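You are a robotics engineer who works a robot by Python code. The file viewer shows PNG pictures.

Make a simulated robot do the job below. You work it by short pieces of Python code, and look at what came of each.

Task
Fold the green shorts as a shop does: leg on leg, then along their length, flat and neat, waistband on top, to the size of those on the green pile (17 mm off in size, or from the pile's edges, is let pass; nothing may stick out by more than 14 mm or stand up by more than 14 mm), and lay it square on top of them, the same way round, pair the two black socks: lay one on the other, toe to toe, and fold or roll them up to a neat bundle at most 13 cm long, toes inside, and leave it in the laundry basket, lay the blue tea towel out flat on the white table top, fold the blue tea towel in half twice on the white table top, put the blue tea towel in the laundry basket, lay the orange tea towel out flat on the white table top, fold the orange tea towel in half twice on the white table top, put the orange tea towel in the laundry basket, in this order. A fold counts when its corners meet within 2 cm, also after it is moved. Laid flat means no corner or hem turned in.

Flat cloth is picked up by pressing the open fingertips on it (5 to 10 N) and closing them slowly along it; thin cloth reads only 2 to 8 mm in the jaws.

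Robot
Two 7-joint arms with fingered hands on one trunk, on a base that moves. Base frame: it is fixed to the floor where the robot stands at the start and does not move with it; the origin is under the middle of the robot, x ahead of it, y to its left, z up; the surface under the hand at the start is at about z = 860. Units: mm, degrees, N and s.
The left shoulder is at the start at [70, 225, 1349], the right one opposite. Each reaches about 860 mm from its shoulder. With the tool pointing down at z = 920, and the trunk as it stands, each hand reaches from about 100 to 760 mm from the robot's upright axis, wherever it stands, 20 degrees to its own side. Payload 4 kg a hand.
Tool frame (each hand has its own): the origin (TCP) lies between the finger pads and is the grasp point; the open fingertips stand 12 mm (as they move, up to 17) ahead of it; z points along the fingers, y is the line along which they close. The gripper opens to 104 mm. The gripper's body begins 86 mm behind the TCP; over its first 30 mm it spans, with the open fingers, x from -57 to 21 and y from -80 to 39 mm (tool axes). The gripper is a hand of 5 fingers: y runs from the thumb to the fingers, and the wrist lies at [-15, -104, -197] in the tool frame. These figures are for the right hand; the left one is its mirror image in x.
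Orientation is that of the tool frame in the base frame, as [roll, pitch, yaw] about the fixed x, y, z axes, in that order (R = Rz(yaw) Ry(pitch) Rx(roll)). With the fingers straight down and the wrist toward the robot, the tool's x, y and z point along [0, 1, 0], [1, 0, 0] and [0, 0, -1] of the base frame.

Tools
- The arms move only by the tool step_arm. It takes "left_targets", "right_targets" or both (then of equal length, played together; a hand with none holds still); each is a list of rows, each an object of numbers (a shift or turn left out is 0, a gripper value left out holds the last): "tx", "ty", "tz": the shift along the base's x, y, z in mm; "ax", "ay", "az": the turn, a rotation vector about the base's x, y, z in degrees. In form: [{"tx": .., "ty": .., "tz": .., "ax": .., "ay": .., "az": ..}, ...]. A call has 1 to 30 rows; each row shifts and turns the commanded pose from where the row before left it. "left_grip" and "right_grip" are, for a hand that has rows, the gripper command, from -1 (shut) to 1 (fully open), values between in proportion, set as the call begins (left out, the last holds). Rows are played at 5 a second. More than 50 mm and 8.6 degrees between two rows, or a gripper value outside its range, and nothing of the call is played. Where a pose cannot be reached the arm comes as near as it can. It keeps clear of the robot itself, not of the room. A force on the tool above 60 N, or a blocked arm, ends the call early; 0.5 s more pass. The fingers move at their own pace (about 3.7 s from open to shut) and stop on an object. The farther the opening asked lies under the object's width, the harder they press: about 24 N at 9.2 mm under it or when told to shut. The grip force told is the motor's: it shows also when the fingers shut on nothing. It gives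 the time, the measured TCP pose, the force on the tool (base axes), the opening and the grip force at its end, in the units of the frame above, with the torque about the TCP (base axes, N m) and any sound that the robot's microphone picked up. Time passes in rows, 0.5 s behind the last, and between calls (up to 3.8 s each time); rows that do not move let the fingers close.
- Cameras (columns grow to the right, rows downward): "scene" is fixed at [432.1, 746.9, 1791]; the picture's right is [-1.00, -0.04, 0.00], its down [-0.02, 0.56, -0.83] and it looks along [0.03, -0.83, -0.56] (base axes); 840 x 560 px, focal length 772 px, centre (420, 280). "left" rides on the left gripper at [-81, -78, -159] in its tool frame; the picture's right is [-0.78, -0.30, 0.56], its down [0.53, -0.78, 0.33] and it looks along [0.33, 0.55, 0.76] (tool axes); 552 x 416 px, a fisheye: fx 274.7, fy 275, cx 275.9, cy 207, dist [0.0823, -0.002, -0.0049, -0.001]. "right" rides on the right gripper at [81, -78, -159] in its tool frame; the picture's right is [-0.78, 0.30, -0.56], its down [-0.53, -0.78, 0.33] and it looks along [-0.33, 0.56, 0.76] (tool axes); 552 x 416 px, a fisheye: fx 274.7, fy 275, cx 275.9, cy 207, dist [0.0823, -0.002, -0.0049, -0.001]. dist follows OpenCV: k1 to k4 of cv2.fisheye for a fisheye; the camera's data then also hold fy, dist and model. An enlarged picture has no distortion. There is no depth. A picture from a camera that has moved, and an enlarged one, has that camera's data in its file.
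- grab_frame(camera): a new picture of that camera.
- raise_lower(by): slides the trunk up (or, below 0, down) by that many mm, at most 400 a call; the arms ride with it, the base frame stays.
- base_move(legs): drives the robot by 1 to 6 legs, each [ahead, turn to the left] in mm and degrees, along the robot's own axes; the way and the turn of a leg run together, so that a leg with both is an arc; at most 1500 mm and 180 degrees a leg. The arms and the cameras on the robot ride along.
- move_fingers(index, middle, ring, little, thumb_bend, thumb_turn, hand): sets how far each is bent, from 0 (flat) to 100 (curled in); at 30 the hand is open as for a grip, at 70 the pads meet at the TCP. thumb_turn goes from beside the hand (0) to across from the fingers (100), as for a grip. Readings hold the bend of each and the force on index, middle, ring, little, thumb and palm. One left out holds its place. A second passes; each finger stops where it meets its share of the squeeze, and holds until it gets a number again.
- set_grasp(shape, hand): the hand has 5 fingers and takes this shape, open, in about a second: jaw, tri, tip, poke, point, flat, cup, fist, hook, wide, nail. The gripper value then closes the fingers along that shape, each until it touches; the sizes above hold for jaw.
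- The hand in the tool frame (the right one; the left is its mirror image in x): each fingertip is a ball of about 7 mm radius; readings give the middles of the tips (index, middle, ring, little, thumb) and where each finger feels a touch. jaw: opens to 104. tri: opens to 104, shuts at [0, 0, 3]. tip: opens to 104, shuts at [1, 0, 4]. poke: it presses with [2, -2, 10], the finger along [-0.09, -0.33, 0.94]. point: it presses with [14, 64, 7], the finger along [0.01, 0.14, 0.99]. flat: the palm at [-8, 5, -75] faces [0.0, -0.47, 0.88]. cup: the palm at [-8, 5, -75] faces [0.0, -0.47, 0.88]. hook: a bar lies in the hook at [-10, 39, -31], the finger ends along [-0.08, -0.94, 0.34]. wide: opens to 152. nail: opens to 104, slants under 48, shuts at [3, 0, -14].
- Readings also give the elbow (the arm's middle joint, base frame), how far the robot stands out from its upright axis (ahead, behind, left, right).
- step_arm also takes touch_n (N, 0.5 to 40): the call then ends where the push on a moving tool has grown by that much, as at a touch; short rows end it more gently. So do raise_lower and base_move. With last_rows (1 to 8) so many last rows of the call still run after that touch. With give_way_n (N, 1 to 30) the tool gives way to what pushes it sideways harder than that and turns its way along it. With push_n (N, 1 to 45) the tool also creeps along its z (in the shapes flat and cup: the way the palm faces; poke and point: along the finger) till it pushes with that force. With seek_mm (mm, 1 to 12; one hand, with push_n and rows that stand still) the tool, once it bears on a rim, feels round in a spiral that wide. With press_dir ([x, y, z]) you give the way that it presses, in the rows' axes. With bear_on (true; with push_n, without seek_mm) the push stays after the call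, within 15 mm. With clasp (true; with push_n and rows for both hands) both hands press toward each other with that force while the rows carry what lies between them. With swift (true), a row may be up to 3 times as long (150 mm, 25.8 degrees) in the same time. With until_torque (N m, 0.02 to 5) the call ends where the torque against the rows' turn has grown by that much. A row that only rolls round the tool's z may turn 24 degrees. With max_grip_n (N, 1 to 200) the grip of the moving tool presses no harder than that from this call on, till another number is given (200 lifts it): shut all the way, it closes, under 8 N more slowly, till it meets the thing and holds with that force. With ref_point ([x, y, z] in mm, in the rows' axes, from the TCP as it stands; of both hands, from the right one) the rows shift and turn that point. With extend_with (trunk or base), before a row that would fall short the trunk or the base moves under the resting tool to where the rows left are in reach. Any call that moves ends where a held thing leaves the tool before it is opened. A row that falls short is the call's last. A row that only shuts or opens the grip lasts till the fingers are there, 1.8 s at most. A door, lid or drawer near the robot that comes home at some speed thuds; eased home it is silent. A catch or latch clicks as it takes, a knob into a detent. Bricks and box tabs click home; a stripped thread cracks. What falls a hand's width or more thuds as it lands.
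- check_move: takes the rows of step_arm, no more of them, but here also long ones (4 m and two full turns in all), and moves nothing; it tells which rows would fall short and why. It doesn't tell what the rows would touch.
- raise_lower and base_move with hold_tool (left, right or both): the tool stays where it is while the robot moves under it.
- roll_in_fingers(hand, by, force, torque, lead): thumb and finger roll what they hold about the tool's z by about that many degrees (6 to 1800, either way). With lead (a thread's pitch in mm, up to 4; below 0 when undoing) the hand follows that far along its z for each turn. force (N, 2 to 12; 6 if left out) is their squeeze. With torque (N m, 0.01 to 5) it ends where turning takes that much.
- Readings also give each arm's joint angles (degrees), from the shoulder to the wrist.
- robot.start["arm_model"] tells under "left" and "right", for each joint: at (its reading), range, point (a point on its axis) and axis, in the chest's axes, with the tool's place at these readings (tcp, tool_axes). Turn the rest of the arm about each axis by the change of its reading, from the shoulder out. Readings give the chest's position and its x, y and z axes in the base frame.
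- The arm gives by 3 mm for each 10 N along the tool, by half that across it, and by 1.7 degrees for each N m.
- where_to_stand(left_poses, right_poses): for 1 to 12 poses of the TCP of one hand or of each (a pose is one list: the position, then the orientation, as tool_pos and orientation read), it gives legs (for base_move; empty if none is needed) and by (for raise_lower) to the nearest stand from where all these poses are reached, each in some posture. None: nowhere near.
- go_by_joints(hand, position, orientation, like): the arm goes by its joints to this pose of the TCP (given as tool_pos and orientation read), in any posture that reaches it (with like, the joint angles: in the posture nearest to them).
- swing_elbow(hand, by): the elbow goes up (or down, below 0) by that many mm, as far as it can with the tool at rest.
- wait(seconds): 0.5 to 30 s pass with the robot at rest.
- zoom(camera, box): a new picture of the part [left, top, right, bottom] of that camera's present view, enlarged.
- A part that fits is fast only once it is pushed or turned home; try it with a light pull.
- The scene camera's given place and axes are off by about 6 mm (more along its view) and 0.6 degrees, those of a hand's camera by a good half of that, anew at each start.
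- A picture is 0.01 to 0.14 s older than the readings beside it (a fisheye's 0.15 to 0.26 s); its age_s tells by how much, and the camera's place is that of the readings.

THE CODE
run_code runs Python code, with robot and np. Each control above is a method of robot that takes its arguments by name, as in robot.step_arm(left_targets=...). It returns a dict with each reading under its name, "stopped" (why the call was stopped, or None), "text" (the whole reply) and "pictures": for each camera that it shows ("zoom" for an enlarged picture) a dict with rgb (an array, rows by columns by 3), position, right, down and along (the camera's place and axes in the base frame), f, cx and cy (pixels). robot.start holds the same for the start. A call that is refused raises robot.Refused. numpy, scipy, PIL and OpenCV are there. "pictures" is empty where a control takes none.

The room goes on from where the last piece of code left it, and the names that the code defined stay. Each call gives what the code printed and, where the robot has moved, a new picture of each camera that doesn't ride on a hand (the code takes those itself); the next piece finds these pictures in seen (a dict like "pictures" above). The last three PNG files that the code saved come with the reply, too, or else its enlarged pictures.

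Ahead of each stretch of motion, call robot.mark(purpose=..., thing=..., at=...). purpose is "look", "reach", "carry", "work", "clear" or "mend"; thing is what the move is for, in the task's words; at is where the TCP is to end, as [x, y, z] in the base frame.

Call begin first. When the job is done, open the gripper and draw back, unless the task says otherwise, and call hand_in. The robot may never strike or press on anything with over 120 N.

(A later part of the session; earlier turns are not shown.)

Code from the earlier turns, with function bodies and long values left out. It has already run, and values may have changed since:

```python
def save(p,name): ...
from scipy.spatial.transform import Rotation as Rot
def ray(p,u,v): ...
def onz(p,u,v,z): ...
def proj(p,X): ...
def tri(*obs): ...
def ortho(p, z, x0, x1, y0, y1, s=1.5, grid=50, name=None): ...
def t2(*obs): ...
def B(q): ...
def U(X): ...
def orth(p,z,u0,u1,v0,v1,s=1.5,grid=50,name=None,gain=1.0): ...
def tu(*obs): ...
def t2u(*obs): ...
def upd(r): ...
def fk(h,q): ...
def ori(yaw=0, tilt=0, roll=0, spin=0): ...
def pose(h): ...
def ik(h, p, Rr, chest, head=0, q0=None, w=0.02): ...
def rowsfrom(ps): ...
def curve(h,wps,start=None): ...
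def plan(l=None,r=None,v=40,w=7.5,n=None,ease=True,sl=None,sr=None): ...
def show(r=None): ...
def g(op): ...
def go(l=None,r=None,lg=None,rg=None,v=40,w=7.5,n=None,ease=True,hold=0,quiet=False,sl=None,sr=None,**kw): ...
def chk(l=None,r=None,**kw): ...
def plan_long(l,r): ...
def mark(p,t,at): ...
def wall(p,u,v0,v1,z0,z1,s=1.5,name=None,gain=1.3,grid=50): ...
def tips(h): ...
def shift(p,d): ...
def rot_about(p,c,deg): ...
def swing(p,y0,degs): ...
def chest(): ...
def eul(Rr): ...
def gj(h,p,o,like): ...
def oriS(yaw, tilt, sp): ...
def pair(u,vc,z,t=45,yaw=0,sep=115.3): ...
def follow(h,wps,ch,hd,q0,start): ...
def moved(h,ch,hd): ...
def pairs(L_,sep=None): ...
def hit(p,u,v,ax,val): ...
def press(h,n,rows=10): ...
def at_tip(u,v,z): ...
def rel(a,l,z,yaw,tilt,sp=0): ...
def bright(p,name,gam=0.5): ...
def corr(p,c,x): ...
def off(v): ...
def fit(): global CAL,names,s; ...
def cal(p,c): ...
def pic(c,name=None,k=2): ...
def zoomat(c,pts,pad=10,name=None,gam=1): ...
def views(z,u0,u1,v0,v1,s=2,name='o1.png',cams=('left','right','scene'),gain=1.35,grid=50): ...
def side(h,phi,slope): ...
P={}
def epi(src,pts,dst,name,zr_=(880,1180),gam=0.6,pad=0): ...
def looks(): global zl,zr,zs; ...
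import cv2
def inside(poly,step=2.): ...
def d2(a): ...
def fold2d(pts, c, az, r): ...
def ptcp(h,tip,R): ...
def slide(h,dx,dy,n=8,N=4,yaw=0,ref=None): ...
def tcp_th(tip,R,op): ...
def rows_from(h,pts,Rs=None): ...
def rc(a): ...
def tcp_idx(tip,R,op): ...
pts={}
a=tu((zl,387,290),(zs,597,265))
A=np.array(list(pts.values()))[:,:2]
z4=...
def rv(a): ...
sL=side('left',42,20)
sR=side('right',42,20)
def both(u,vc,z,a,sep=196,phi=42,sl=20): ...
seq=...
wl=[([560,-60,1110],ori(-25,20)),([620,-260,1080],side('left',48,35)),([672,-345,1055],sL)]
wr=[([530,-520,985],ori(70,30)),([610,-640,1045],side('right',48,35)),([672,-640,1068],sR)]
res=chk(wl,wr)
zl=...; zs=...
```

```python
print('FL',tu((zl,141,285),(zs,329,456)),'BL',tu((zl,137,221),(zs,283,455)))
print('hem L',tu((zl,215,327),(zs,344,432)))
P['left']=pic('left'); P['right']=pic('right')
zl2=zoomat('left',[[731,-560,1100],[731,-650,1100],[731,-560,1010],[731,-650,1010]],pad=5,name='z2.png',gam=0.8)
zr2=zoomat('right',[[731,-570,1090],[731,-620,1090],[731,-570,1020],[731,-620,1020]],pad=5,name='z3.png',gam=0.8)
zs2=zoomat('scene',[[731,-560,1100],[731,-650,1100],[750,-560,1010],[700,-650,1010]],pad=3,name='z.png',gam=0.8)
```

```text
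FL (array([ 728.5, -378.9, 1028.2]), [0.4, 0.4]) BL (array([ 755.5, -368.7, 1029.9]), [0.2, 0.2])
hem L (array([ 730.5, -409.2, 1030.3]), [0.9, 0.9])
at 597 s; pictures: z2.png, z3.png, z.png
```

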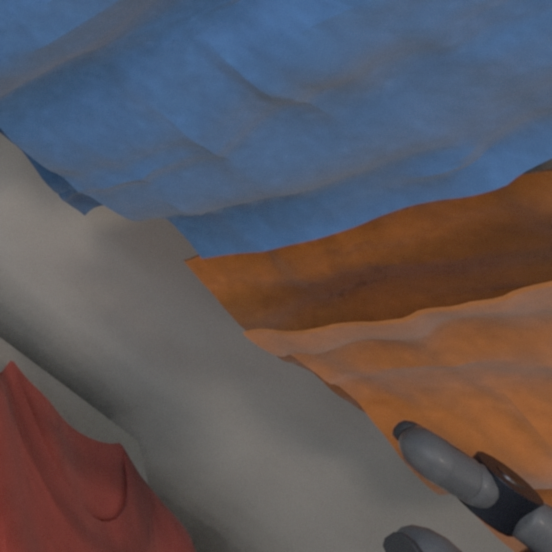

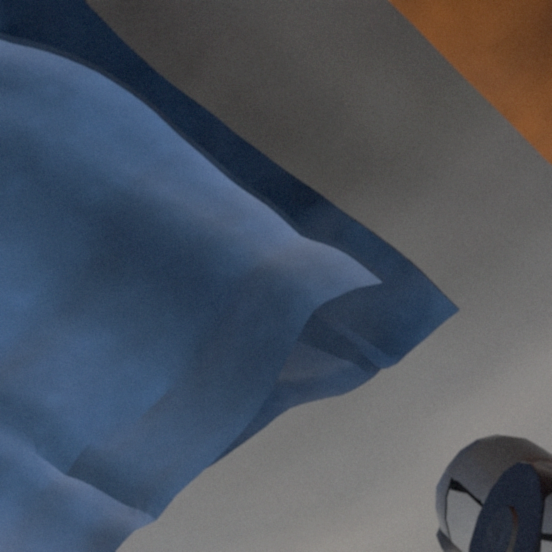

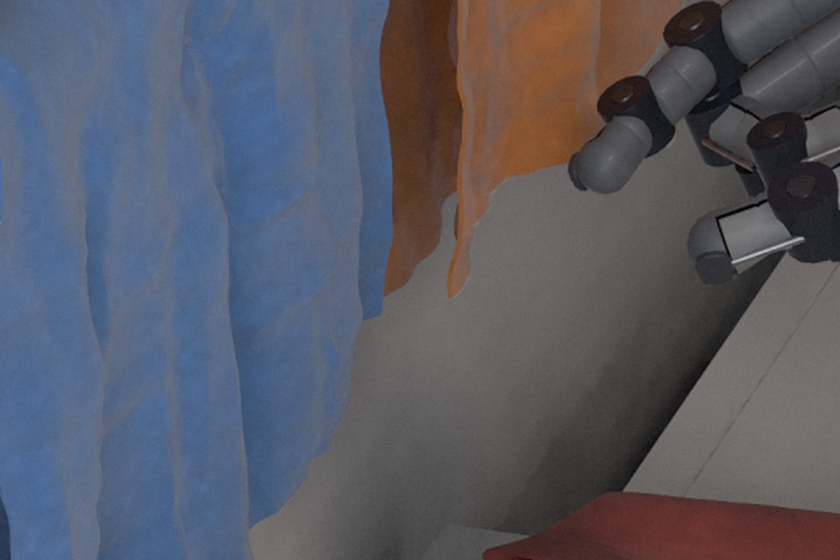

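```python
print('FR',tu((zr2,381,283),(zs2,382,316)),tu((zr2,381,283),(zl2,201,259)))
print('BR',tu((zr2,458,309),(zl2,185,260)))
print('hem1',tu((zr2,312,316),(zs2,362,322)),tu((zr2,312,316),(zl2,168,219)))
print('hem2',tu((zr2,155,519),(zl2,97,207)))
for u in (725,735): print(u,'hem',hit(zr2,275,383,0,u),hit(zr2,212,465,0,u))
```

```text
FR (array([ 733.6, -604.2, 1044.6]), [1.7, 1.7]) (array([ 732.1, -604.2, 1044.2]), [0.4, 0.4])
BR (array([ 734. , -609.8, 1032.5]), [4.8, 4.8])
hem1 (array([ 733.6, -591.5, 1048.7]), [2.1, 2.1]) (array([ 737.8, -588.8, 1044.5]), [1.2, 1.2])
hem2 (array([ 720.1, -549.1, 1042.9]), [0.3, 0.3])
725 hem [ 725. -580. 1046.] [ 725. -561. 1040.]
735 hem [ 735. -575. 1038.] [ 735. -554. 1032.]
at 597 s; pictures: none, as the robot has not moved
```

```python
wl=[([712,-362,1047],sL),([726,-373,1046],sL),([728,-399,1046],sL)]
wr=[([708,-612,1062],sR),([729,-606,1061],sR),([731,-583,1061],sR)]
res=chk(wl,wr)
if 'every row' in res['text']:
    go(wl,wr,v=11,hold=1); print(tips('left')[[0,4]],tips('right')[[0,4]])
    zl=cal(robot.zoom(camera='left',box=[220,180,360,320])['pictures']['zoom'],'left'); bright(zl,'z2.png',0.8)
    zr=cal(robot.zoom(camera='right',box=[192,180,332,320])['pictures']['zoom'],'right'); bright(zr,'z3.png',0.8)
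    zs=zoomat('scene',[[731,-350,1200],[731,-680,1200],[731,-350,990],[680,-680,990]],name='z.png',gam=0.8)
```

```text
every row is in reach
left fingertips at the last pose, as now bent (base frame): [[619.0, -571.0, 1045.0], [570.0, -538.0, 1054.0], [561.0, -528.0, 1042.0], [556.0, -519.0, 1034.0], [573.0, -593.0, 1046.0]]
right fingertips at the last pose, as now bent (base frame): [[565.0, -776.0, 1060.0], [506.0, -779.0, 1069.0], [494.0, -783.0, 1057.0], [484.0, -788.0, 1048.0], [537.0, -733.0, 1060.0]]
left pos [ 728.7 -399.  1046.4] y [ 0.74  0.67 -0.  ] z [ 0.63 -0.7  -0.35] F [3.  5.8 0. ] open 33.9 grip 0.1 ff [0.0, 0.0, 0.0, 0.0, 0.0, 0.1] q [38, -3, -49, 66, -34, -42, 142] elb [ 301. -110. 1098.]
right pos [ 730.9 -583.  1061. ] y [ 0.74 -0.67  0.  ] z [ 0.63  0.7  -0.34] F [0.3 2.8 2.8] open 35.5 grip 0.1 ff [0.0, 0.0, 0.0, 0.0, 0.0, 0.0] q [30, 39, -32, 79, 23, -17, 102] elb [ 223. -727. 1127.]
t 599.4 base [  16. -296.] -1.1 chest z 1348.6
[[ 749.8 -384.5 1044.9]
 [ 711.5 -418.6 1045.5]] [[ 752.1 -597.8 1060.3]
 [ 713.4 -564.  1060. ]]
at 600 s; pictures: scene, z2.png, z3.png, z.png
```

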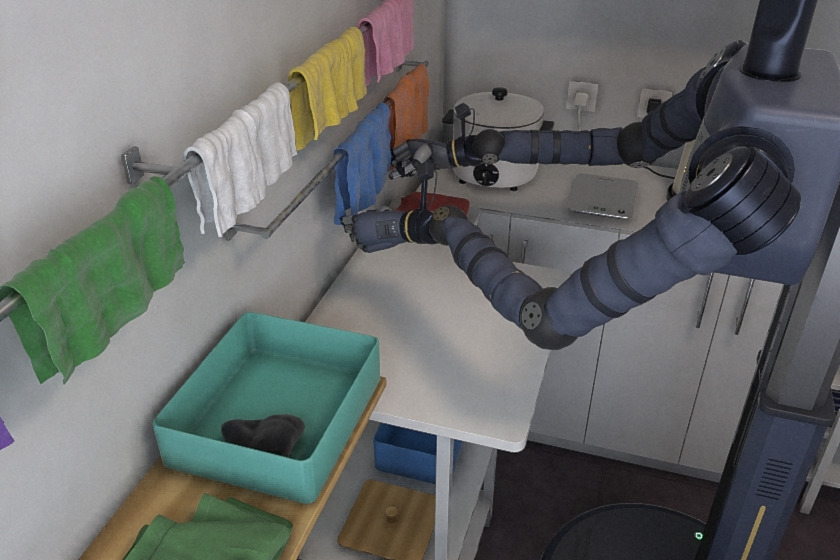

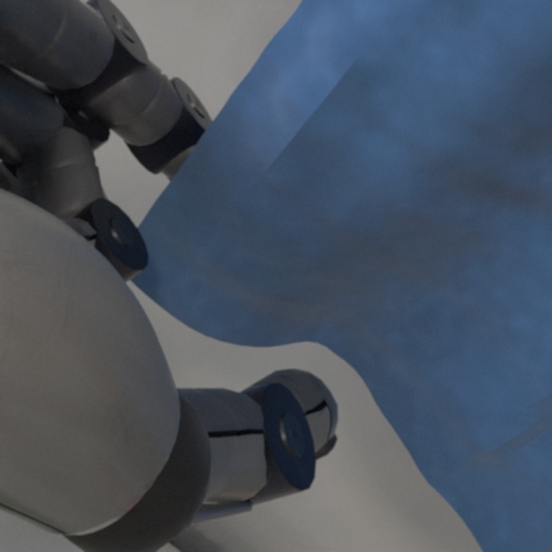

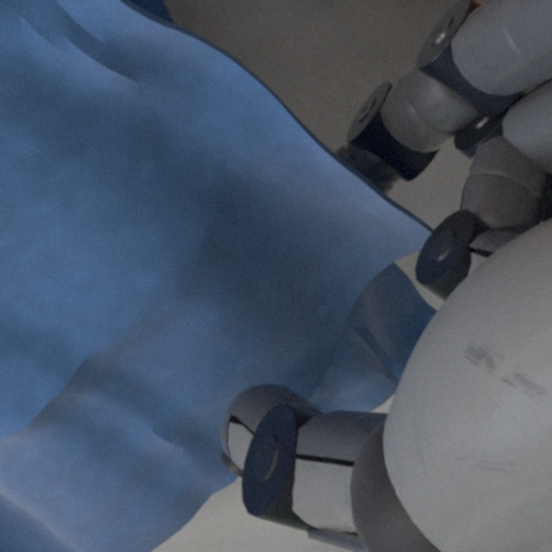

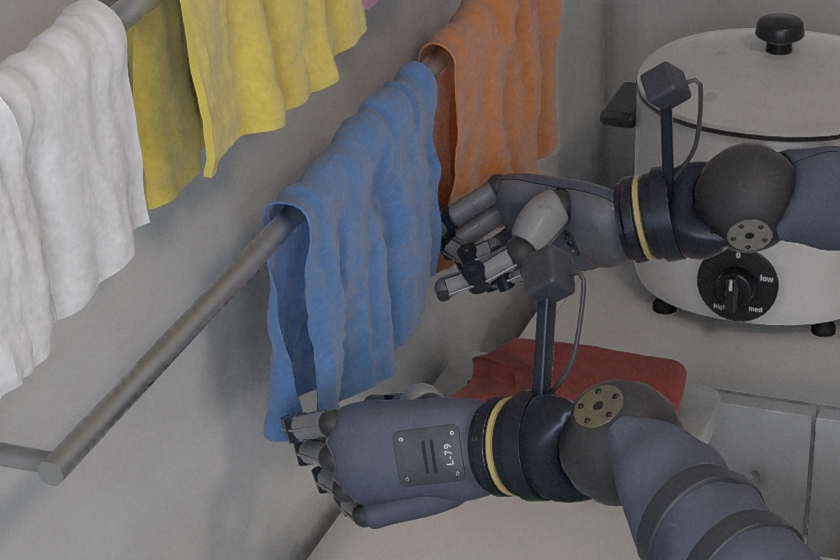

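```python
go([wl[-1]],[wr[-1]],lg=-1,rg=-1,n=1,hold=6,max_grip_n=15,quiet=True)
mark('carry','blue tea towel',[345,-335,900])
def two(u,vc,z,a,sep,dz=0,phi=42,sl=20): return ([u,vc+sep/2,z-dz/2],rv(a)@side('left',phi,sl)),([u,vc-sep/2,z+dz/2],rv(a)@side('right',phi,sl))
s=[two(680,-488,1062,10,188,12)]
go([x[0] for x in s],[x[1] for x in s],v=12,hold=1,max_grip_n=15)
zl=cal(robot.zoom(camera='left',box=[220,150,400,320])['pictures']['zoom'],'left'); bright(zl,'z2.png',0.8)
zr=cal(robot.zoom(camera='right',box=[152,150,332,320])['pictures']['zoom'],'right'); bright(zr,'z3.png',0.8)
zs=zoomat('scene',[[760,-350,1200],[731,-680,1200],[731,-350,990],[640,-680,990]],name='z.png',gam=0.8)
```

```text
left pos [ 679.4 -394.  1055.3] y [ 0.73  0.67 -0.13] z [ 0.56 -0.7  -0.45] F [2.7 2.3 1.1] open 0.0 grip 15.2 ff [0.0, 0.0, 0.0, 0.1, 0.1, 0.0] q [36, 2, -51, 82, -17, -57, 132] elb [ 294.  -83. 1089.]
right pos [ 679.8 -582.2 1067.9] y [ 0.73 -0.67 -0.13] z [ 0.56  0.69 -0.45] F [0.1 3.  3.1] open 0.0 grip 15.2 ff [0.0, 0.1, 0.0, 0.0, 0.0, 0.0] q [27, 47, -33, 94, 28, -33, 106] elb [ 197. -763. 1149.]
t 603.9 base [  16. -296.] -1.1 chest z 1347.8
at 605 s; pictures: scene, z2.png, z3.png, z.png
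```

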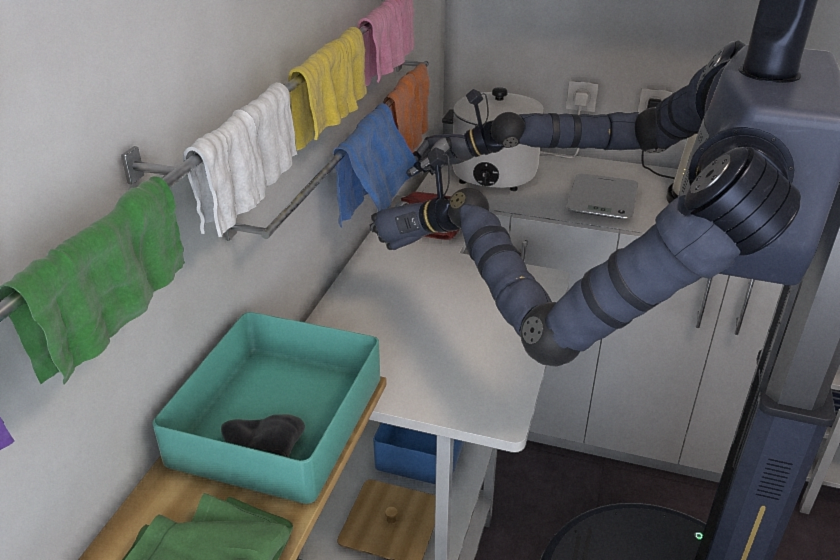

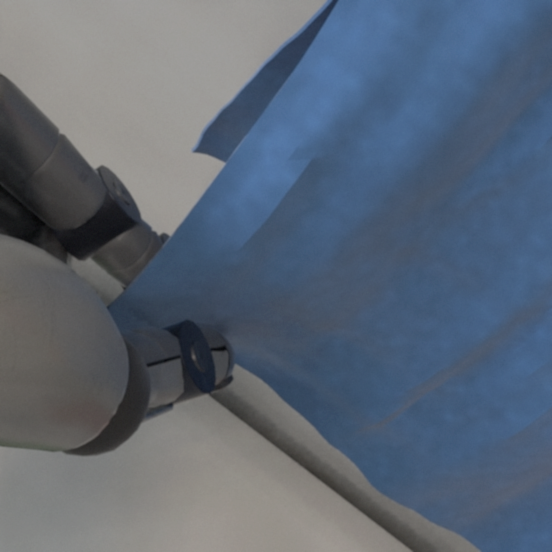

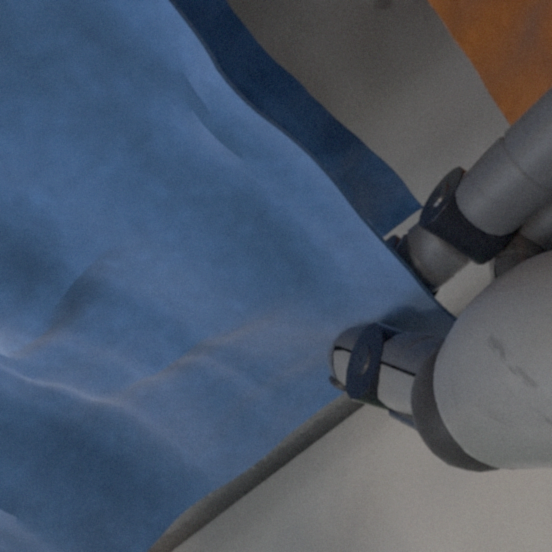

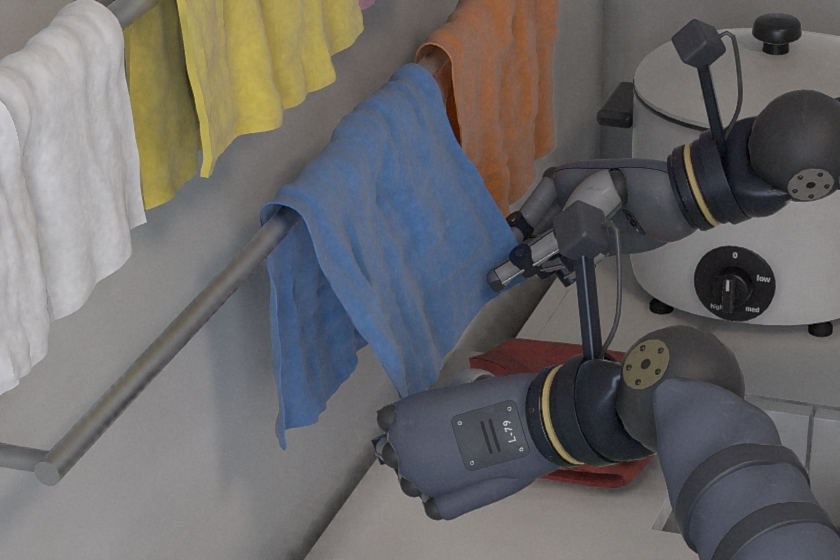

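```python
s=[two(615,-485,1115,25,191,6),two(545,-475,1190,40,192),two(480,-455,1240,45,192),two(470,-420,1245,45,192),two(540,-360,1240,45,192),two(620,-340,1232,45,192)]
wl=[x[0] for x in s]; wr=[x[1] for x in s]
res=chk(wl,wr)
if 'every row' in res['text']:
    go(wl,wr,v=22,w=6,hold=6,max_grip_n=15)
    pic('left','left_now.png'); pic('right','right_now.png')
```

```text
every row is in reach
left fingertips at the last pose, as now bent (base frame): [[536.0, -402.0, 1229.0], [524.0, -354.0, 1270.0], [511.0, -343.0, 1267.0], [501.0, -335.0, 1265.0], [526.0, -408.0, 1235.0]]
right fingertips at the last pose, as now bent (base frame): [[486.0, -586.0, 1227.0], [449.0, -620.0, 1269.0], [432.0, -624.0, 1267.0], [419.0, -626.0, 1265.0], [479.0, -578.0, 1234.0]]
left pos [ 620.3 -243.4 1232.7] y [ 0.53  0.67 -0.52] z [ 0.21 -0.7  -0.69] F [0.7 1.5 0.4] open 0.0 grip 15.0 ff [0.0, 0.0, 0.0, 0.1, 0.1, 0.0] q [76, 32, -59, 101, 60, -93, 132] elb [ 375.   77. 1288.]
right pos [ 619.8 -435.7 1231.8] y [ 0.52 -0.67 -0.53] z [ 0.21  0.7  -0.68] F [0.9 1.9 2.1] open 0.0 grip 14.8 ff [0.1, 0.0, 0.0, 0.0, 0.1, 0.1] q [66, 35, -45, 102, 58, -97, 120] elb [ 339. -708. 1250.]
t 612.4 base [  16. -296.] -1.1 chest z 1349.2
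at 613 s; pictures: scene, left_now.png, right_now.png
```

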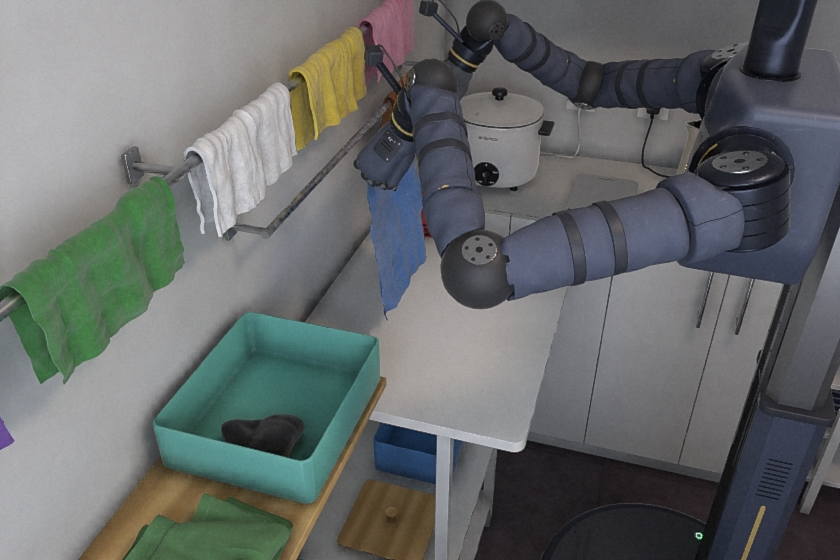

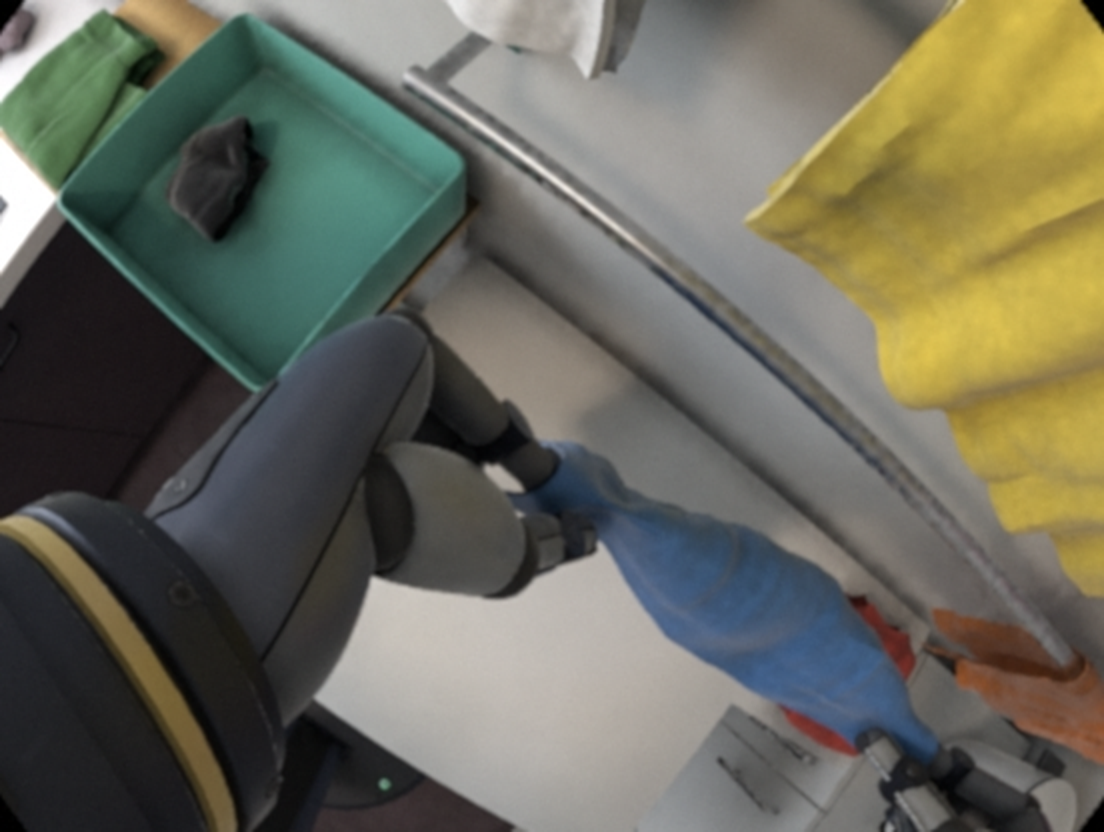

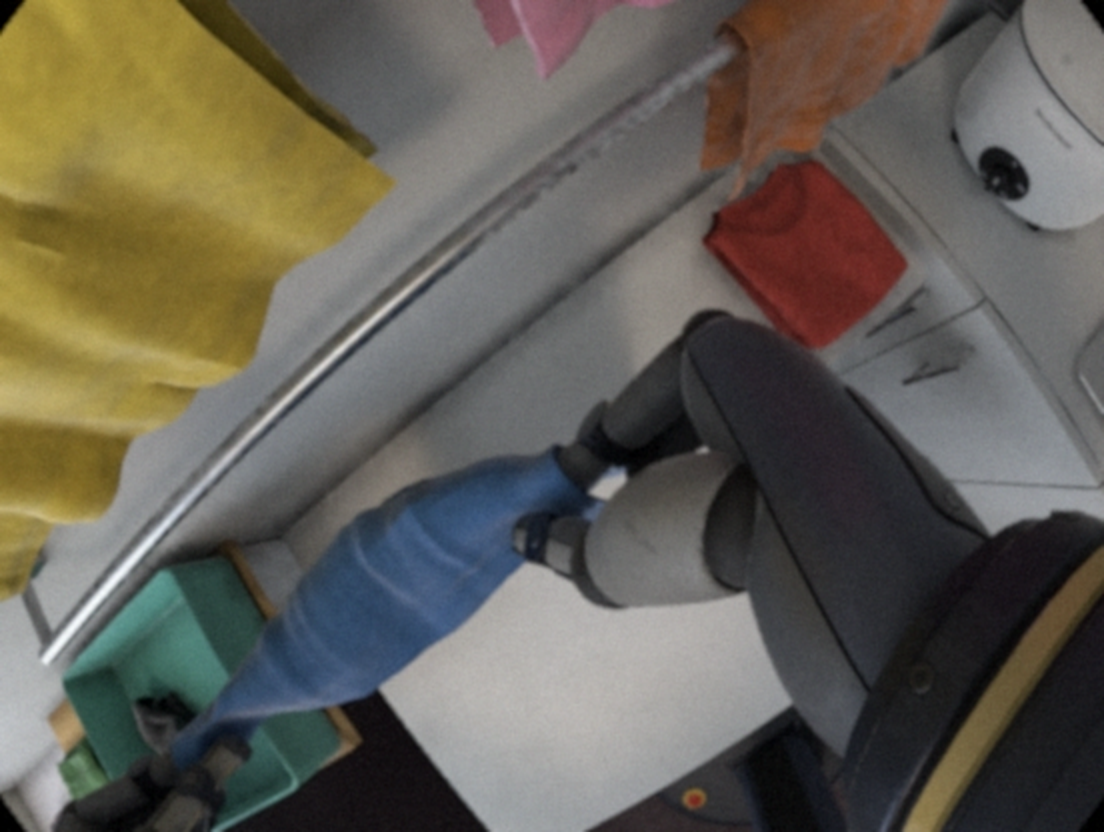

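```python
show()
ps=pic('scene','s.png'); pl=pic('left','l.png'); pr=pic('right','r.png')
```

```text
left pos [ 620.3 -243.4 1232.7] y [ 0.53  0.67 -0.52] z [ 0.21 -0.7  -0.69] F [0.7 1.5 0.4] open 0.0 grip 15.0 ff [0.0, 0.0, 0.0, 0.1, 0.1, 0.0] q [76, 32, -59, 101, 60, -93, 132] elb [ 375.   77. 1288.]
right pos [ 619.8 -435.7 1231.8] y [ 0.52 -0.67 -0.53] z [ 0.21  0.7  -0.68] F [0.9 1.9 2.1] open 0.0 grip 14.8 ff [0.1, 0.0, 0.0, 0.0, 0.1, 0.1] q [66, 35, -45, 102, 58, -97, 120] elb [ 339. -708. 1250.]
t 612.4 base [  16. -296.] -1.1 chest z 1349.2
at 617 s; pictures: s.png, l.png, r.png
```

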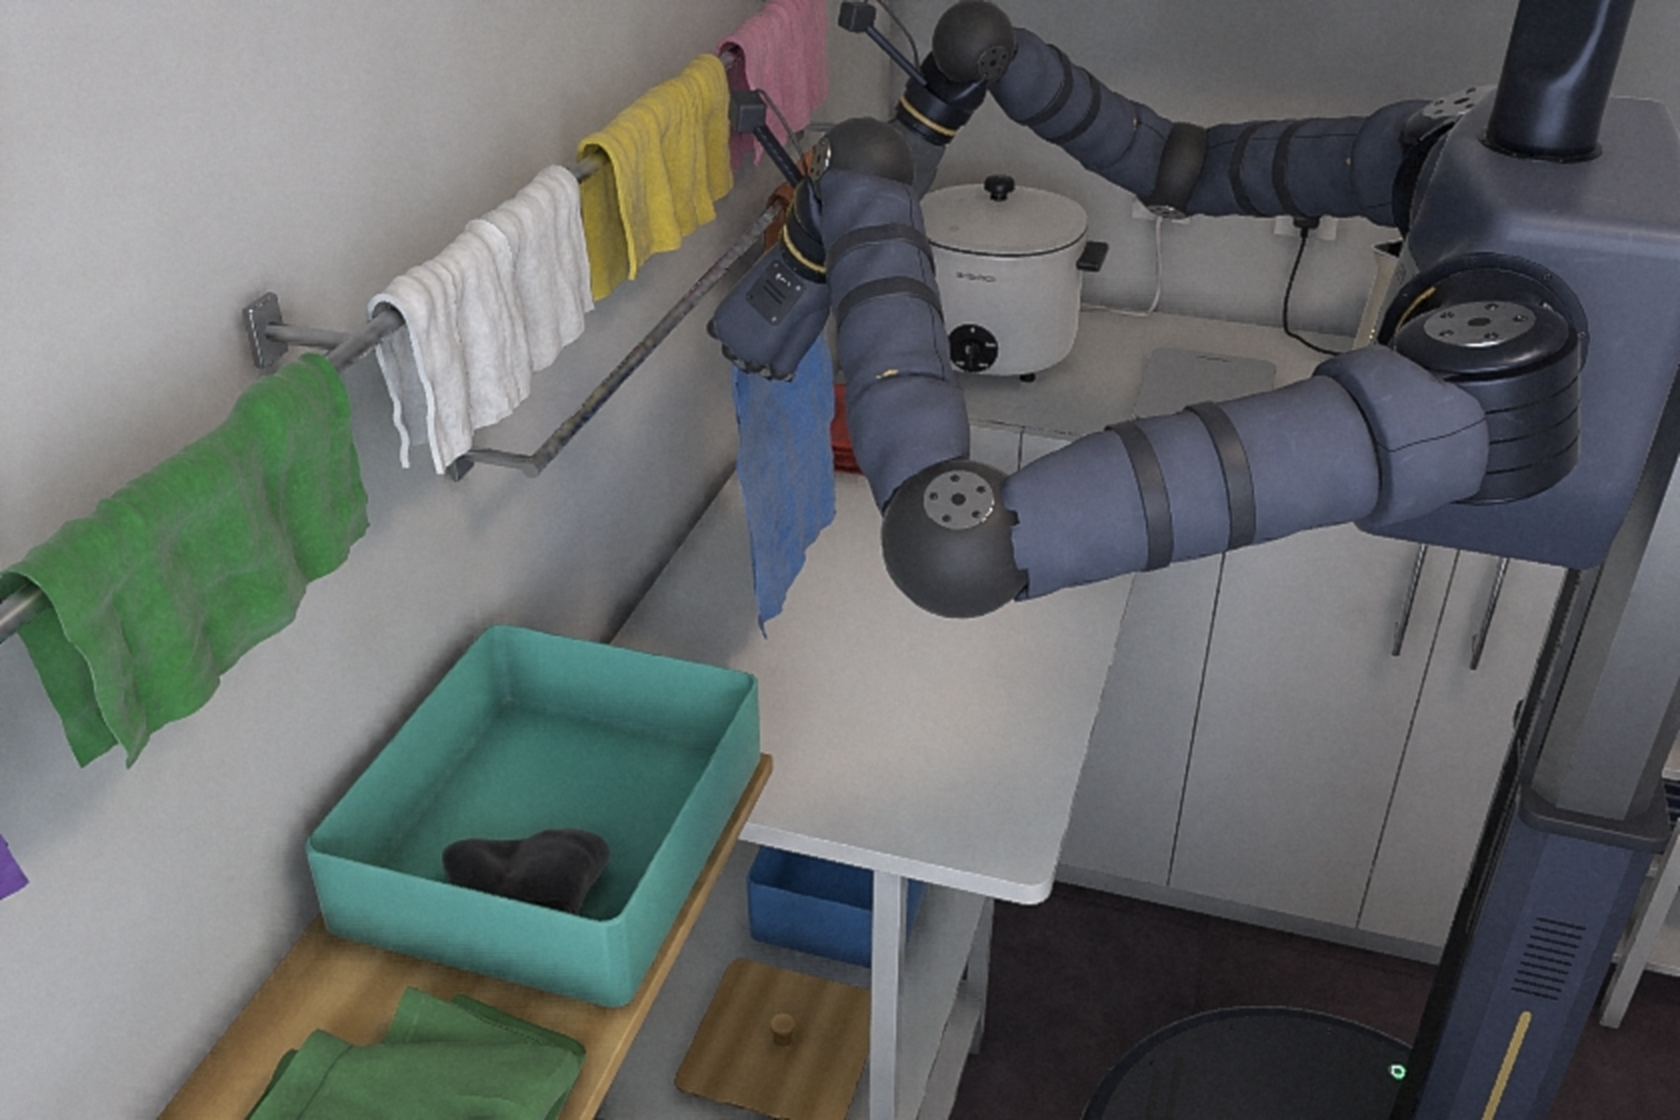

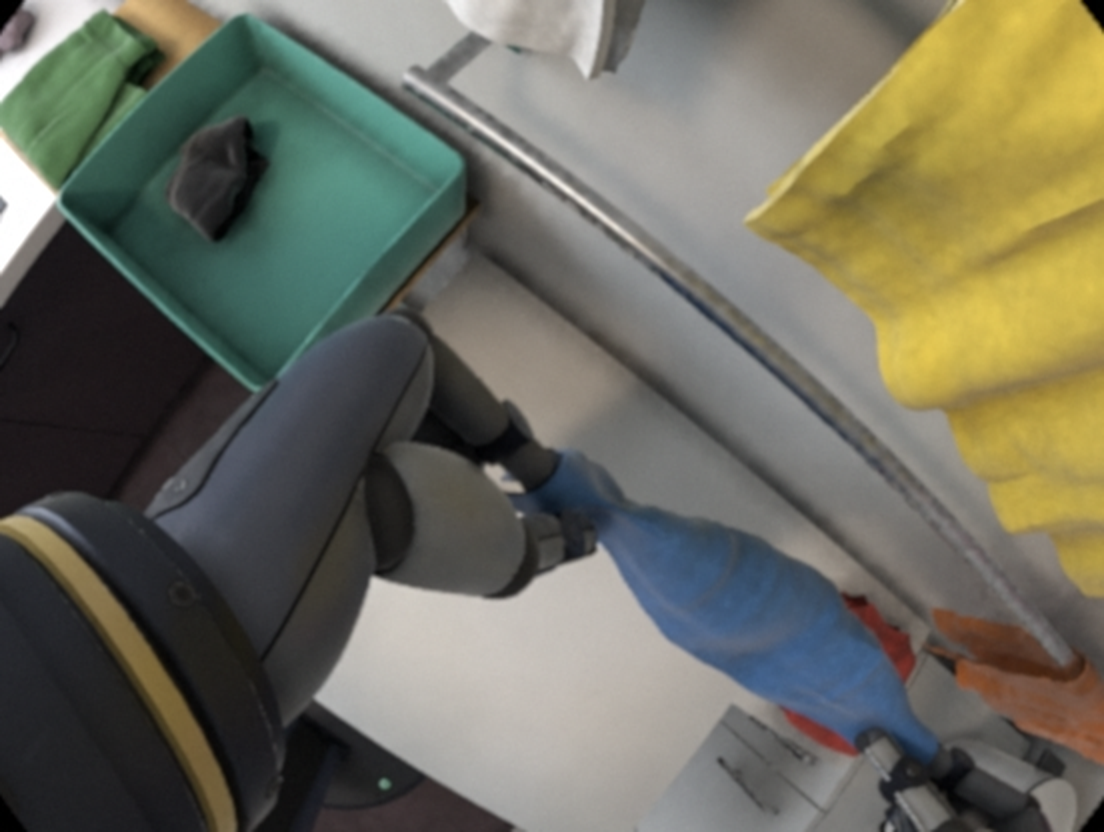

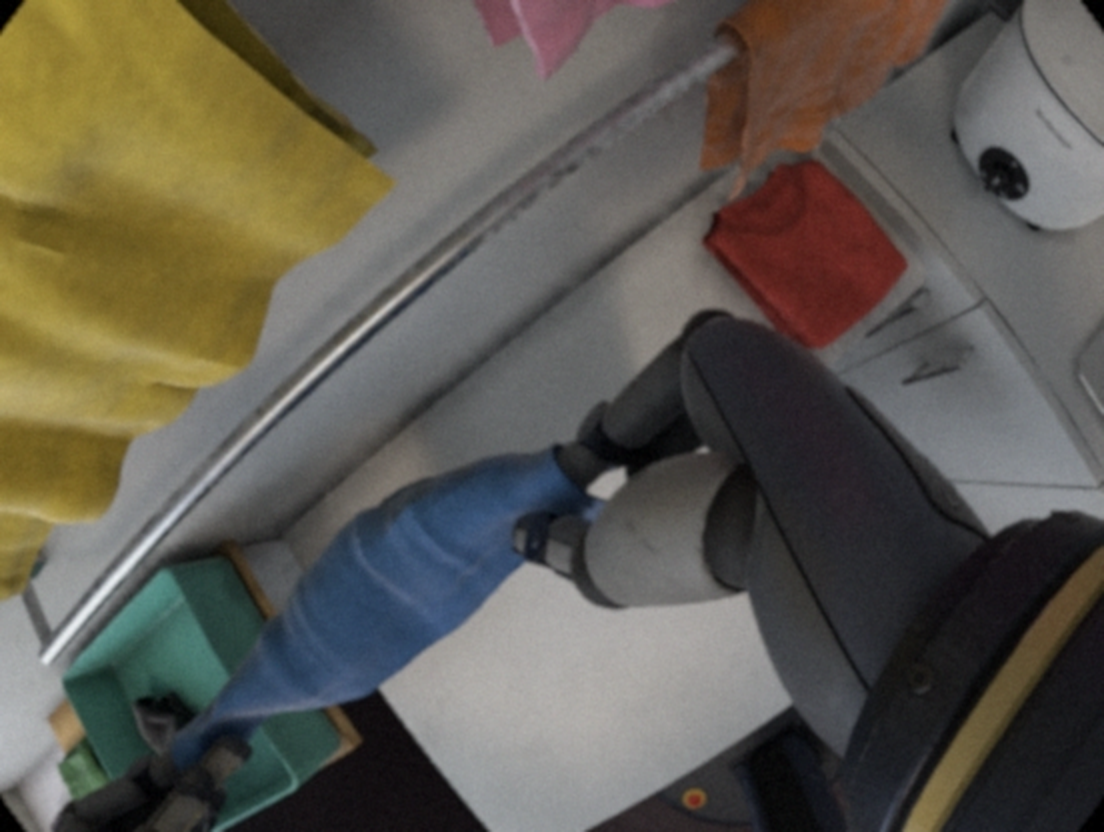

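```python
for uv in [(765,637),(835,512)]:
    for uu in (610,620,630):
        print(uv,uu,hit(ps,uv[0]/2,uv[1]/2,0,uu))
z=zoomat('scene',[(620,-220,880),(620,-460,880),(620,-220,1250),(620,-460,1250)],pad=25,name='z.png')
for a in (45,):
    L,R=two(620,-340,1232,a,192); print(L[1],R[1])
print(tips('left'),tips('right'))
```

```text
(765, 637) 610 [ 610. -207.  960.]
(765, 637) 620 [ 620. -233.  940.]
(765, 637) 630 [ 630. -259.  919.]
(835, 512) 610 [ 610. -413.  970.]
(835, 512) 620 [ 620. -445.  949.]
(835, 512) 630 [ 630. -476.  928.]
[[-0.82628876  0.52548275  0.20276778]
 [ 0.2541705   0.66913061 -0.69832771]
 [-0.50263729 -0.52548275 -0.68645731]] [[ 0.82628876  0.52548275  0.20276778]
 [ 0.2541705  -0.66913061  0.69832771]
 [ 0.50263729 -0.52548275 -0.68645731]]
[[ 625.4 -244.4 1228.9]
 [ 599.4 -201.6 1269.7]
 [ 584.2 -193.4 1267.4]
 [ 573.  -188.5 1264.6]
 [ 616.4 -251.9 1234.5]] [[ 626.2 -435.5 1226.2]
 [ 598.9 -477.4 1268.8]
 [ 583.5 -486.1 1266.2]
 [ 571.9 -490.7 1264.7]
 [ 616.8 -429.6 1234. ]]
at 617 s; pictures: z.png
```

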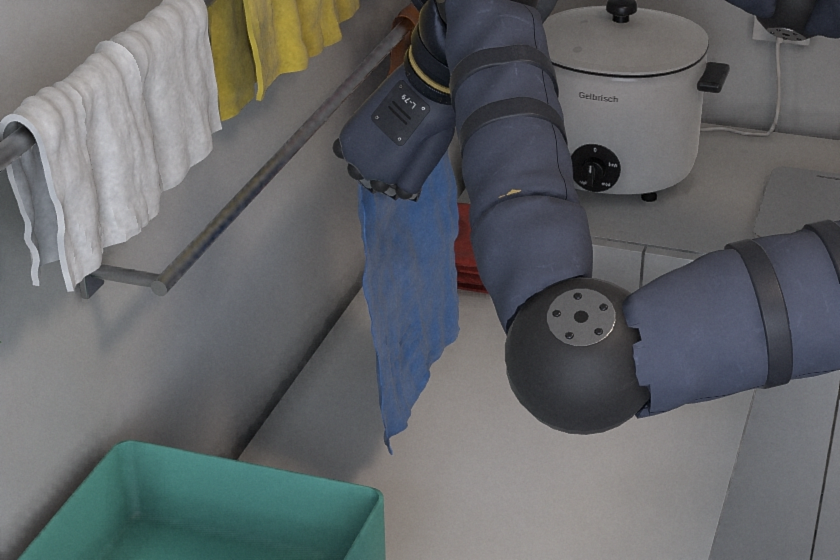

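```python
for X in [(620,-225,945),(620,-455,945),(630,-255,920),(620,-340,945)]:
    print(X, np.round(2*np.array(proj(pl,B(X))),0), np.round(2*np.array(proj(pr,B(X))),0), np.round(2*np.array(proj(ps,B(X))),0))
z1=zoomat('left',[(560,-200,945),(680,-200,945),(560,-470,945),(680,-470,945)],pad=25,name='z1.png',gam=0.7)
z2=zoomat('right',[(560,-200,945),(680,-200,945),(560,-470,945),(680,-470,945)],pad=25,name='z2.png',gam=0.7)
```

```text
(620, -225, 945) [484. 473.] [425. 616.] [762. 637.]
(620, -455, 945) [681. 618.] [624. 468.] [838. 510.]
(630, -255, 920) [515. 483.] [452. 585.] [763. 638.]
(620, -340, 945) [587. 550.] [520. 547.] [802. 570.]
at 617 s; pictures: z1.png, z2.png
```

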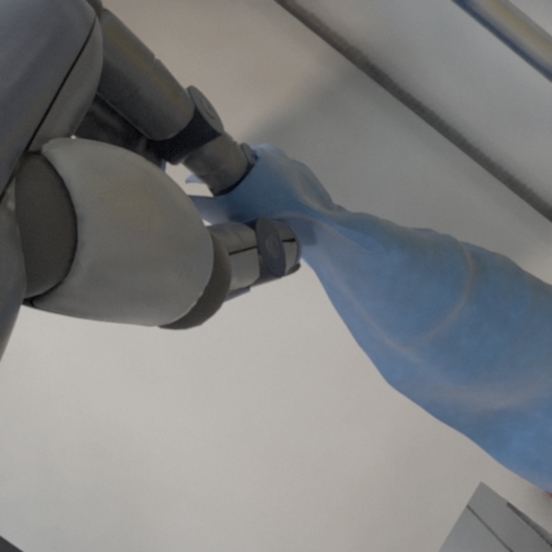

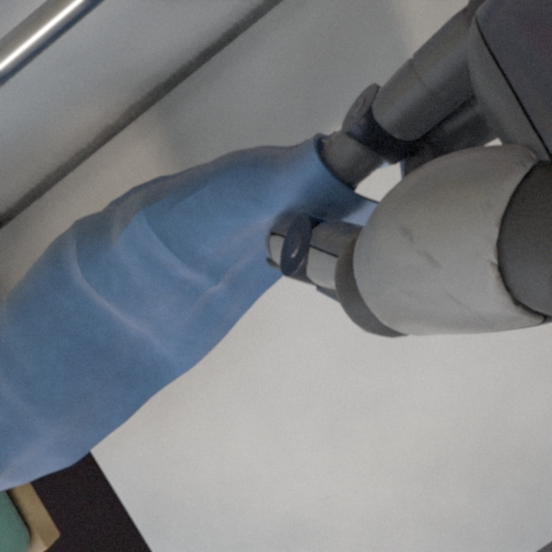

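```python
wp=[(648,1195),(650,1160),(625,1130),(500,1018),(400,930),(348,892)]
P=[two(u,-338,z,45,192) for u,z in wp]
Lw=[p[0] for p in P]; Rw=[p[1] for p in P]
res=chk(Lw,Rw); print(res['text'][:300])
if 'every row' in res['text']:
    mark('carry','blue tea towel',(348,-338,892))
    r=go(Lw,Rw,v=22)
    ps=pic('scene','s.png'); pl=pic('left','l.png'); pr=pic('right','r.png')
```

```text
every row is in reach
left fingertips at the last pose, as now bent (base frame): [[275.0, -328.0, 888.0], [262.0, -280.0, 929.0], [249.0, -269.0, 927.0], [239.0, -261.0, 924.0], [264.0, -334.0, 894.0]]
right fingertips at the last pose, as now bent (base frame): [[225.0, -513.0, 887.0], [188.0, -546.0, 930.0], [171.0, -550.0, 927.0], [158.0, -551.0, 926.0], [218.0, -504.0, 894.0]]
every row is in reach
left fingertips at the last pose, as now bent (base frame): [[275.0, -328.0, 888.0], [262.0, -280.0, 929.0], [249.0, -269.0, 927.0], [239.0, -261.0, 924.0], [264.0, -334.0, 894.0]]
right fingertips at the last pose, as now bent (base frame): [[225.0, -513.0, 887.0], [188.0, -54
left pos [ 347.4 -242.1  891.4] y [ 0.53  0.67 -0.53] z [ 0.2  -0.7  -0.69] F [1.8 1.4 1.3] open 0.0 grip 15.6 ff [0.1, 0.0, 0.0, 0.0, 0.0, 0.1] q [16, 42, -75, 126, -1, -74, 155] elb [ 168.  132. 1103.]
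right pos [ 347.4 -433.9  892.1] y [ 0.53 -0.67 -0.53] z [ 0.2   0.7  -0.68] F [1.4 2.3 2.4] open 0.0 grip 15.5 ff [0.0, 0.1, 0.0, 0.0, 0.1, 0.0] q [7, 54, -63, 128, 3, -62, 148] elb [ 111. -781. 1140.]
t 622.2 base [  16. -296.] -1.1 chest z 1347.8
at 622 s; pictures: scene, s.png, l.png, r.png
```

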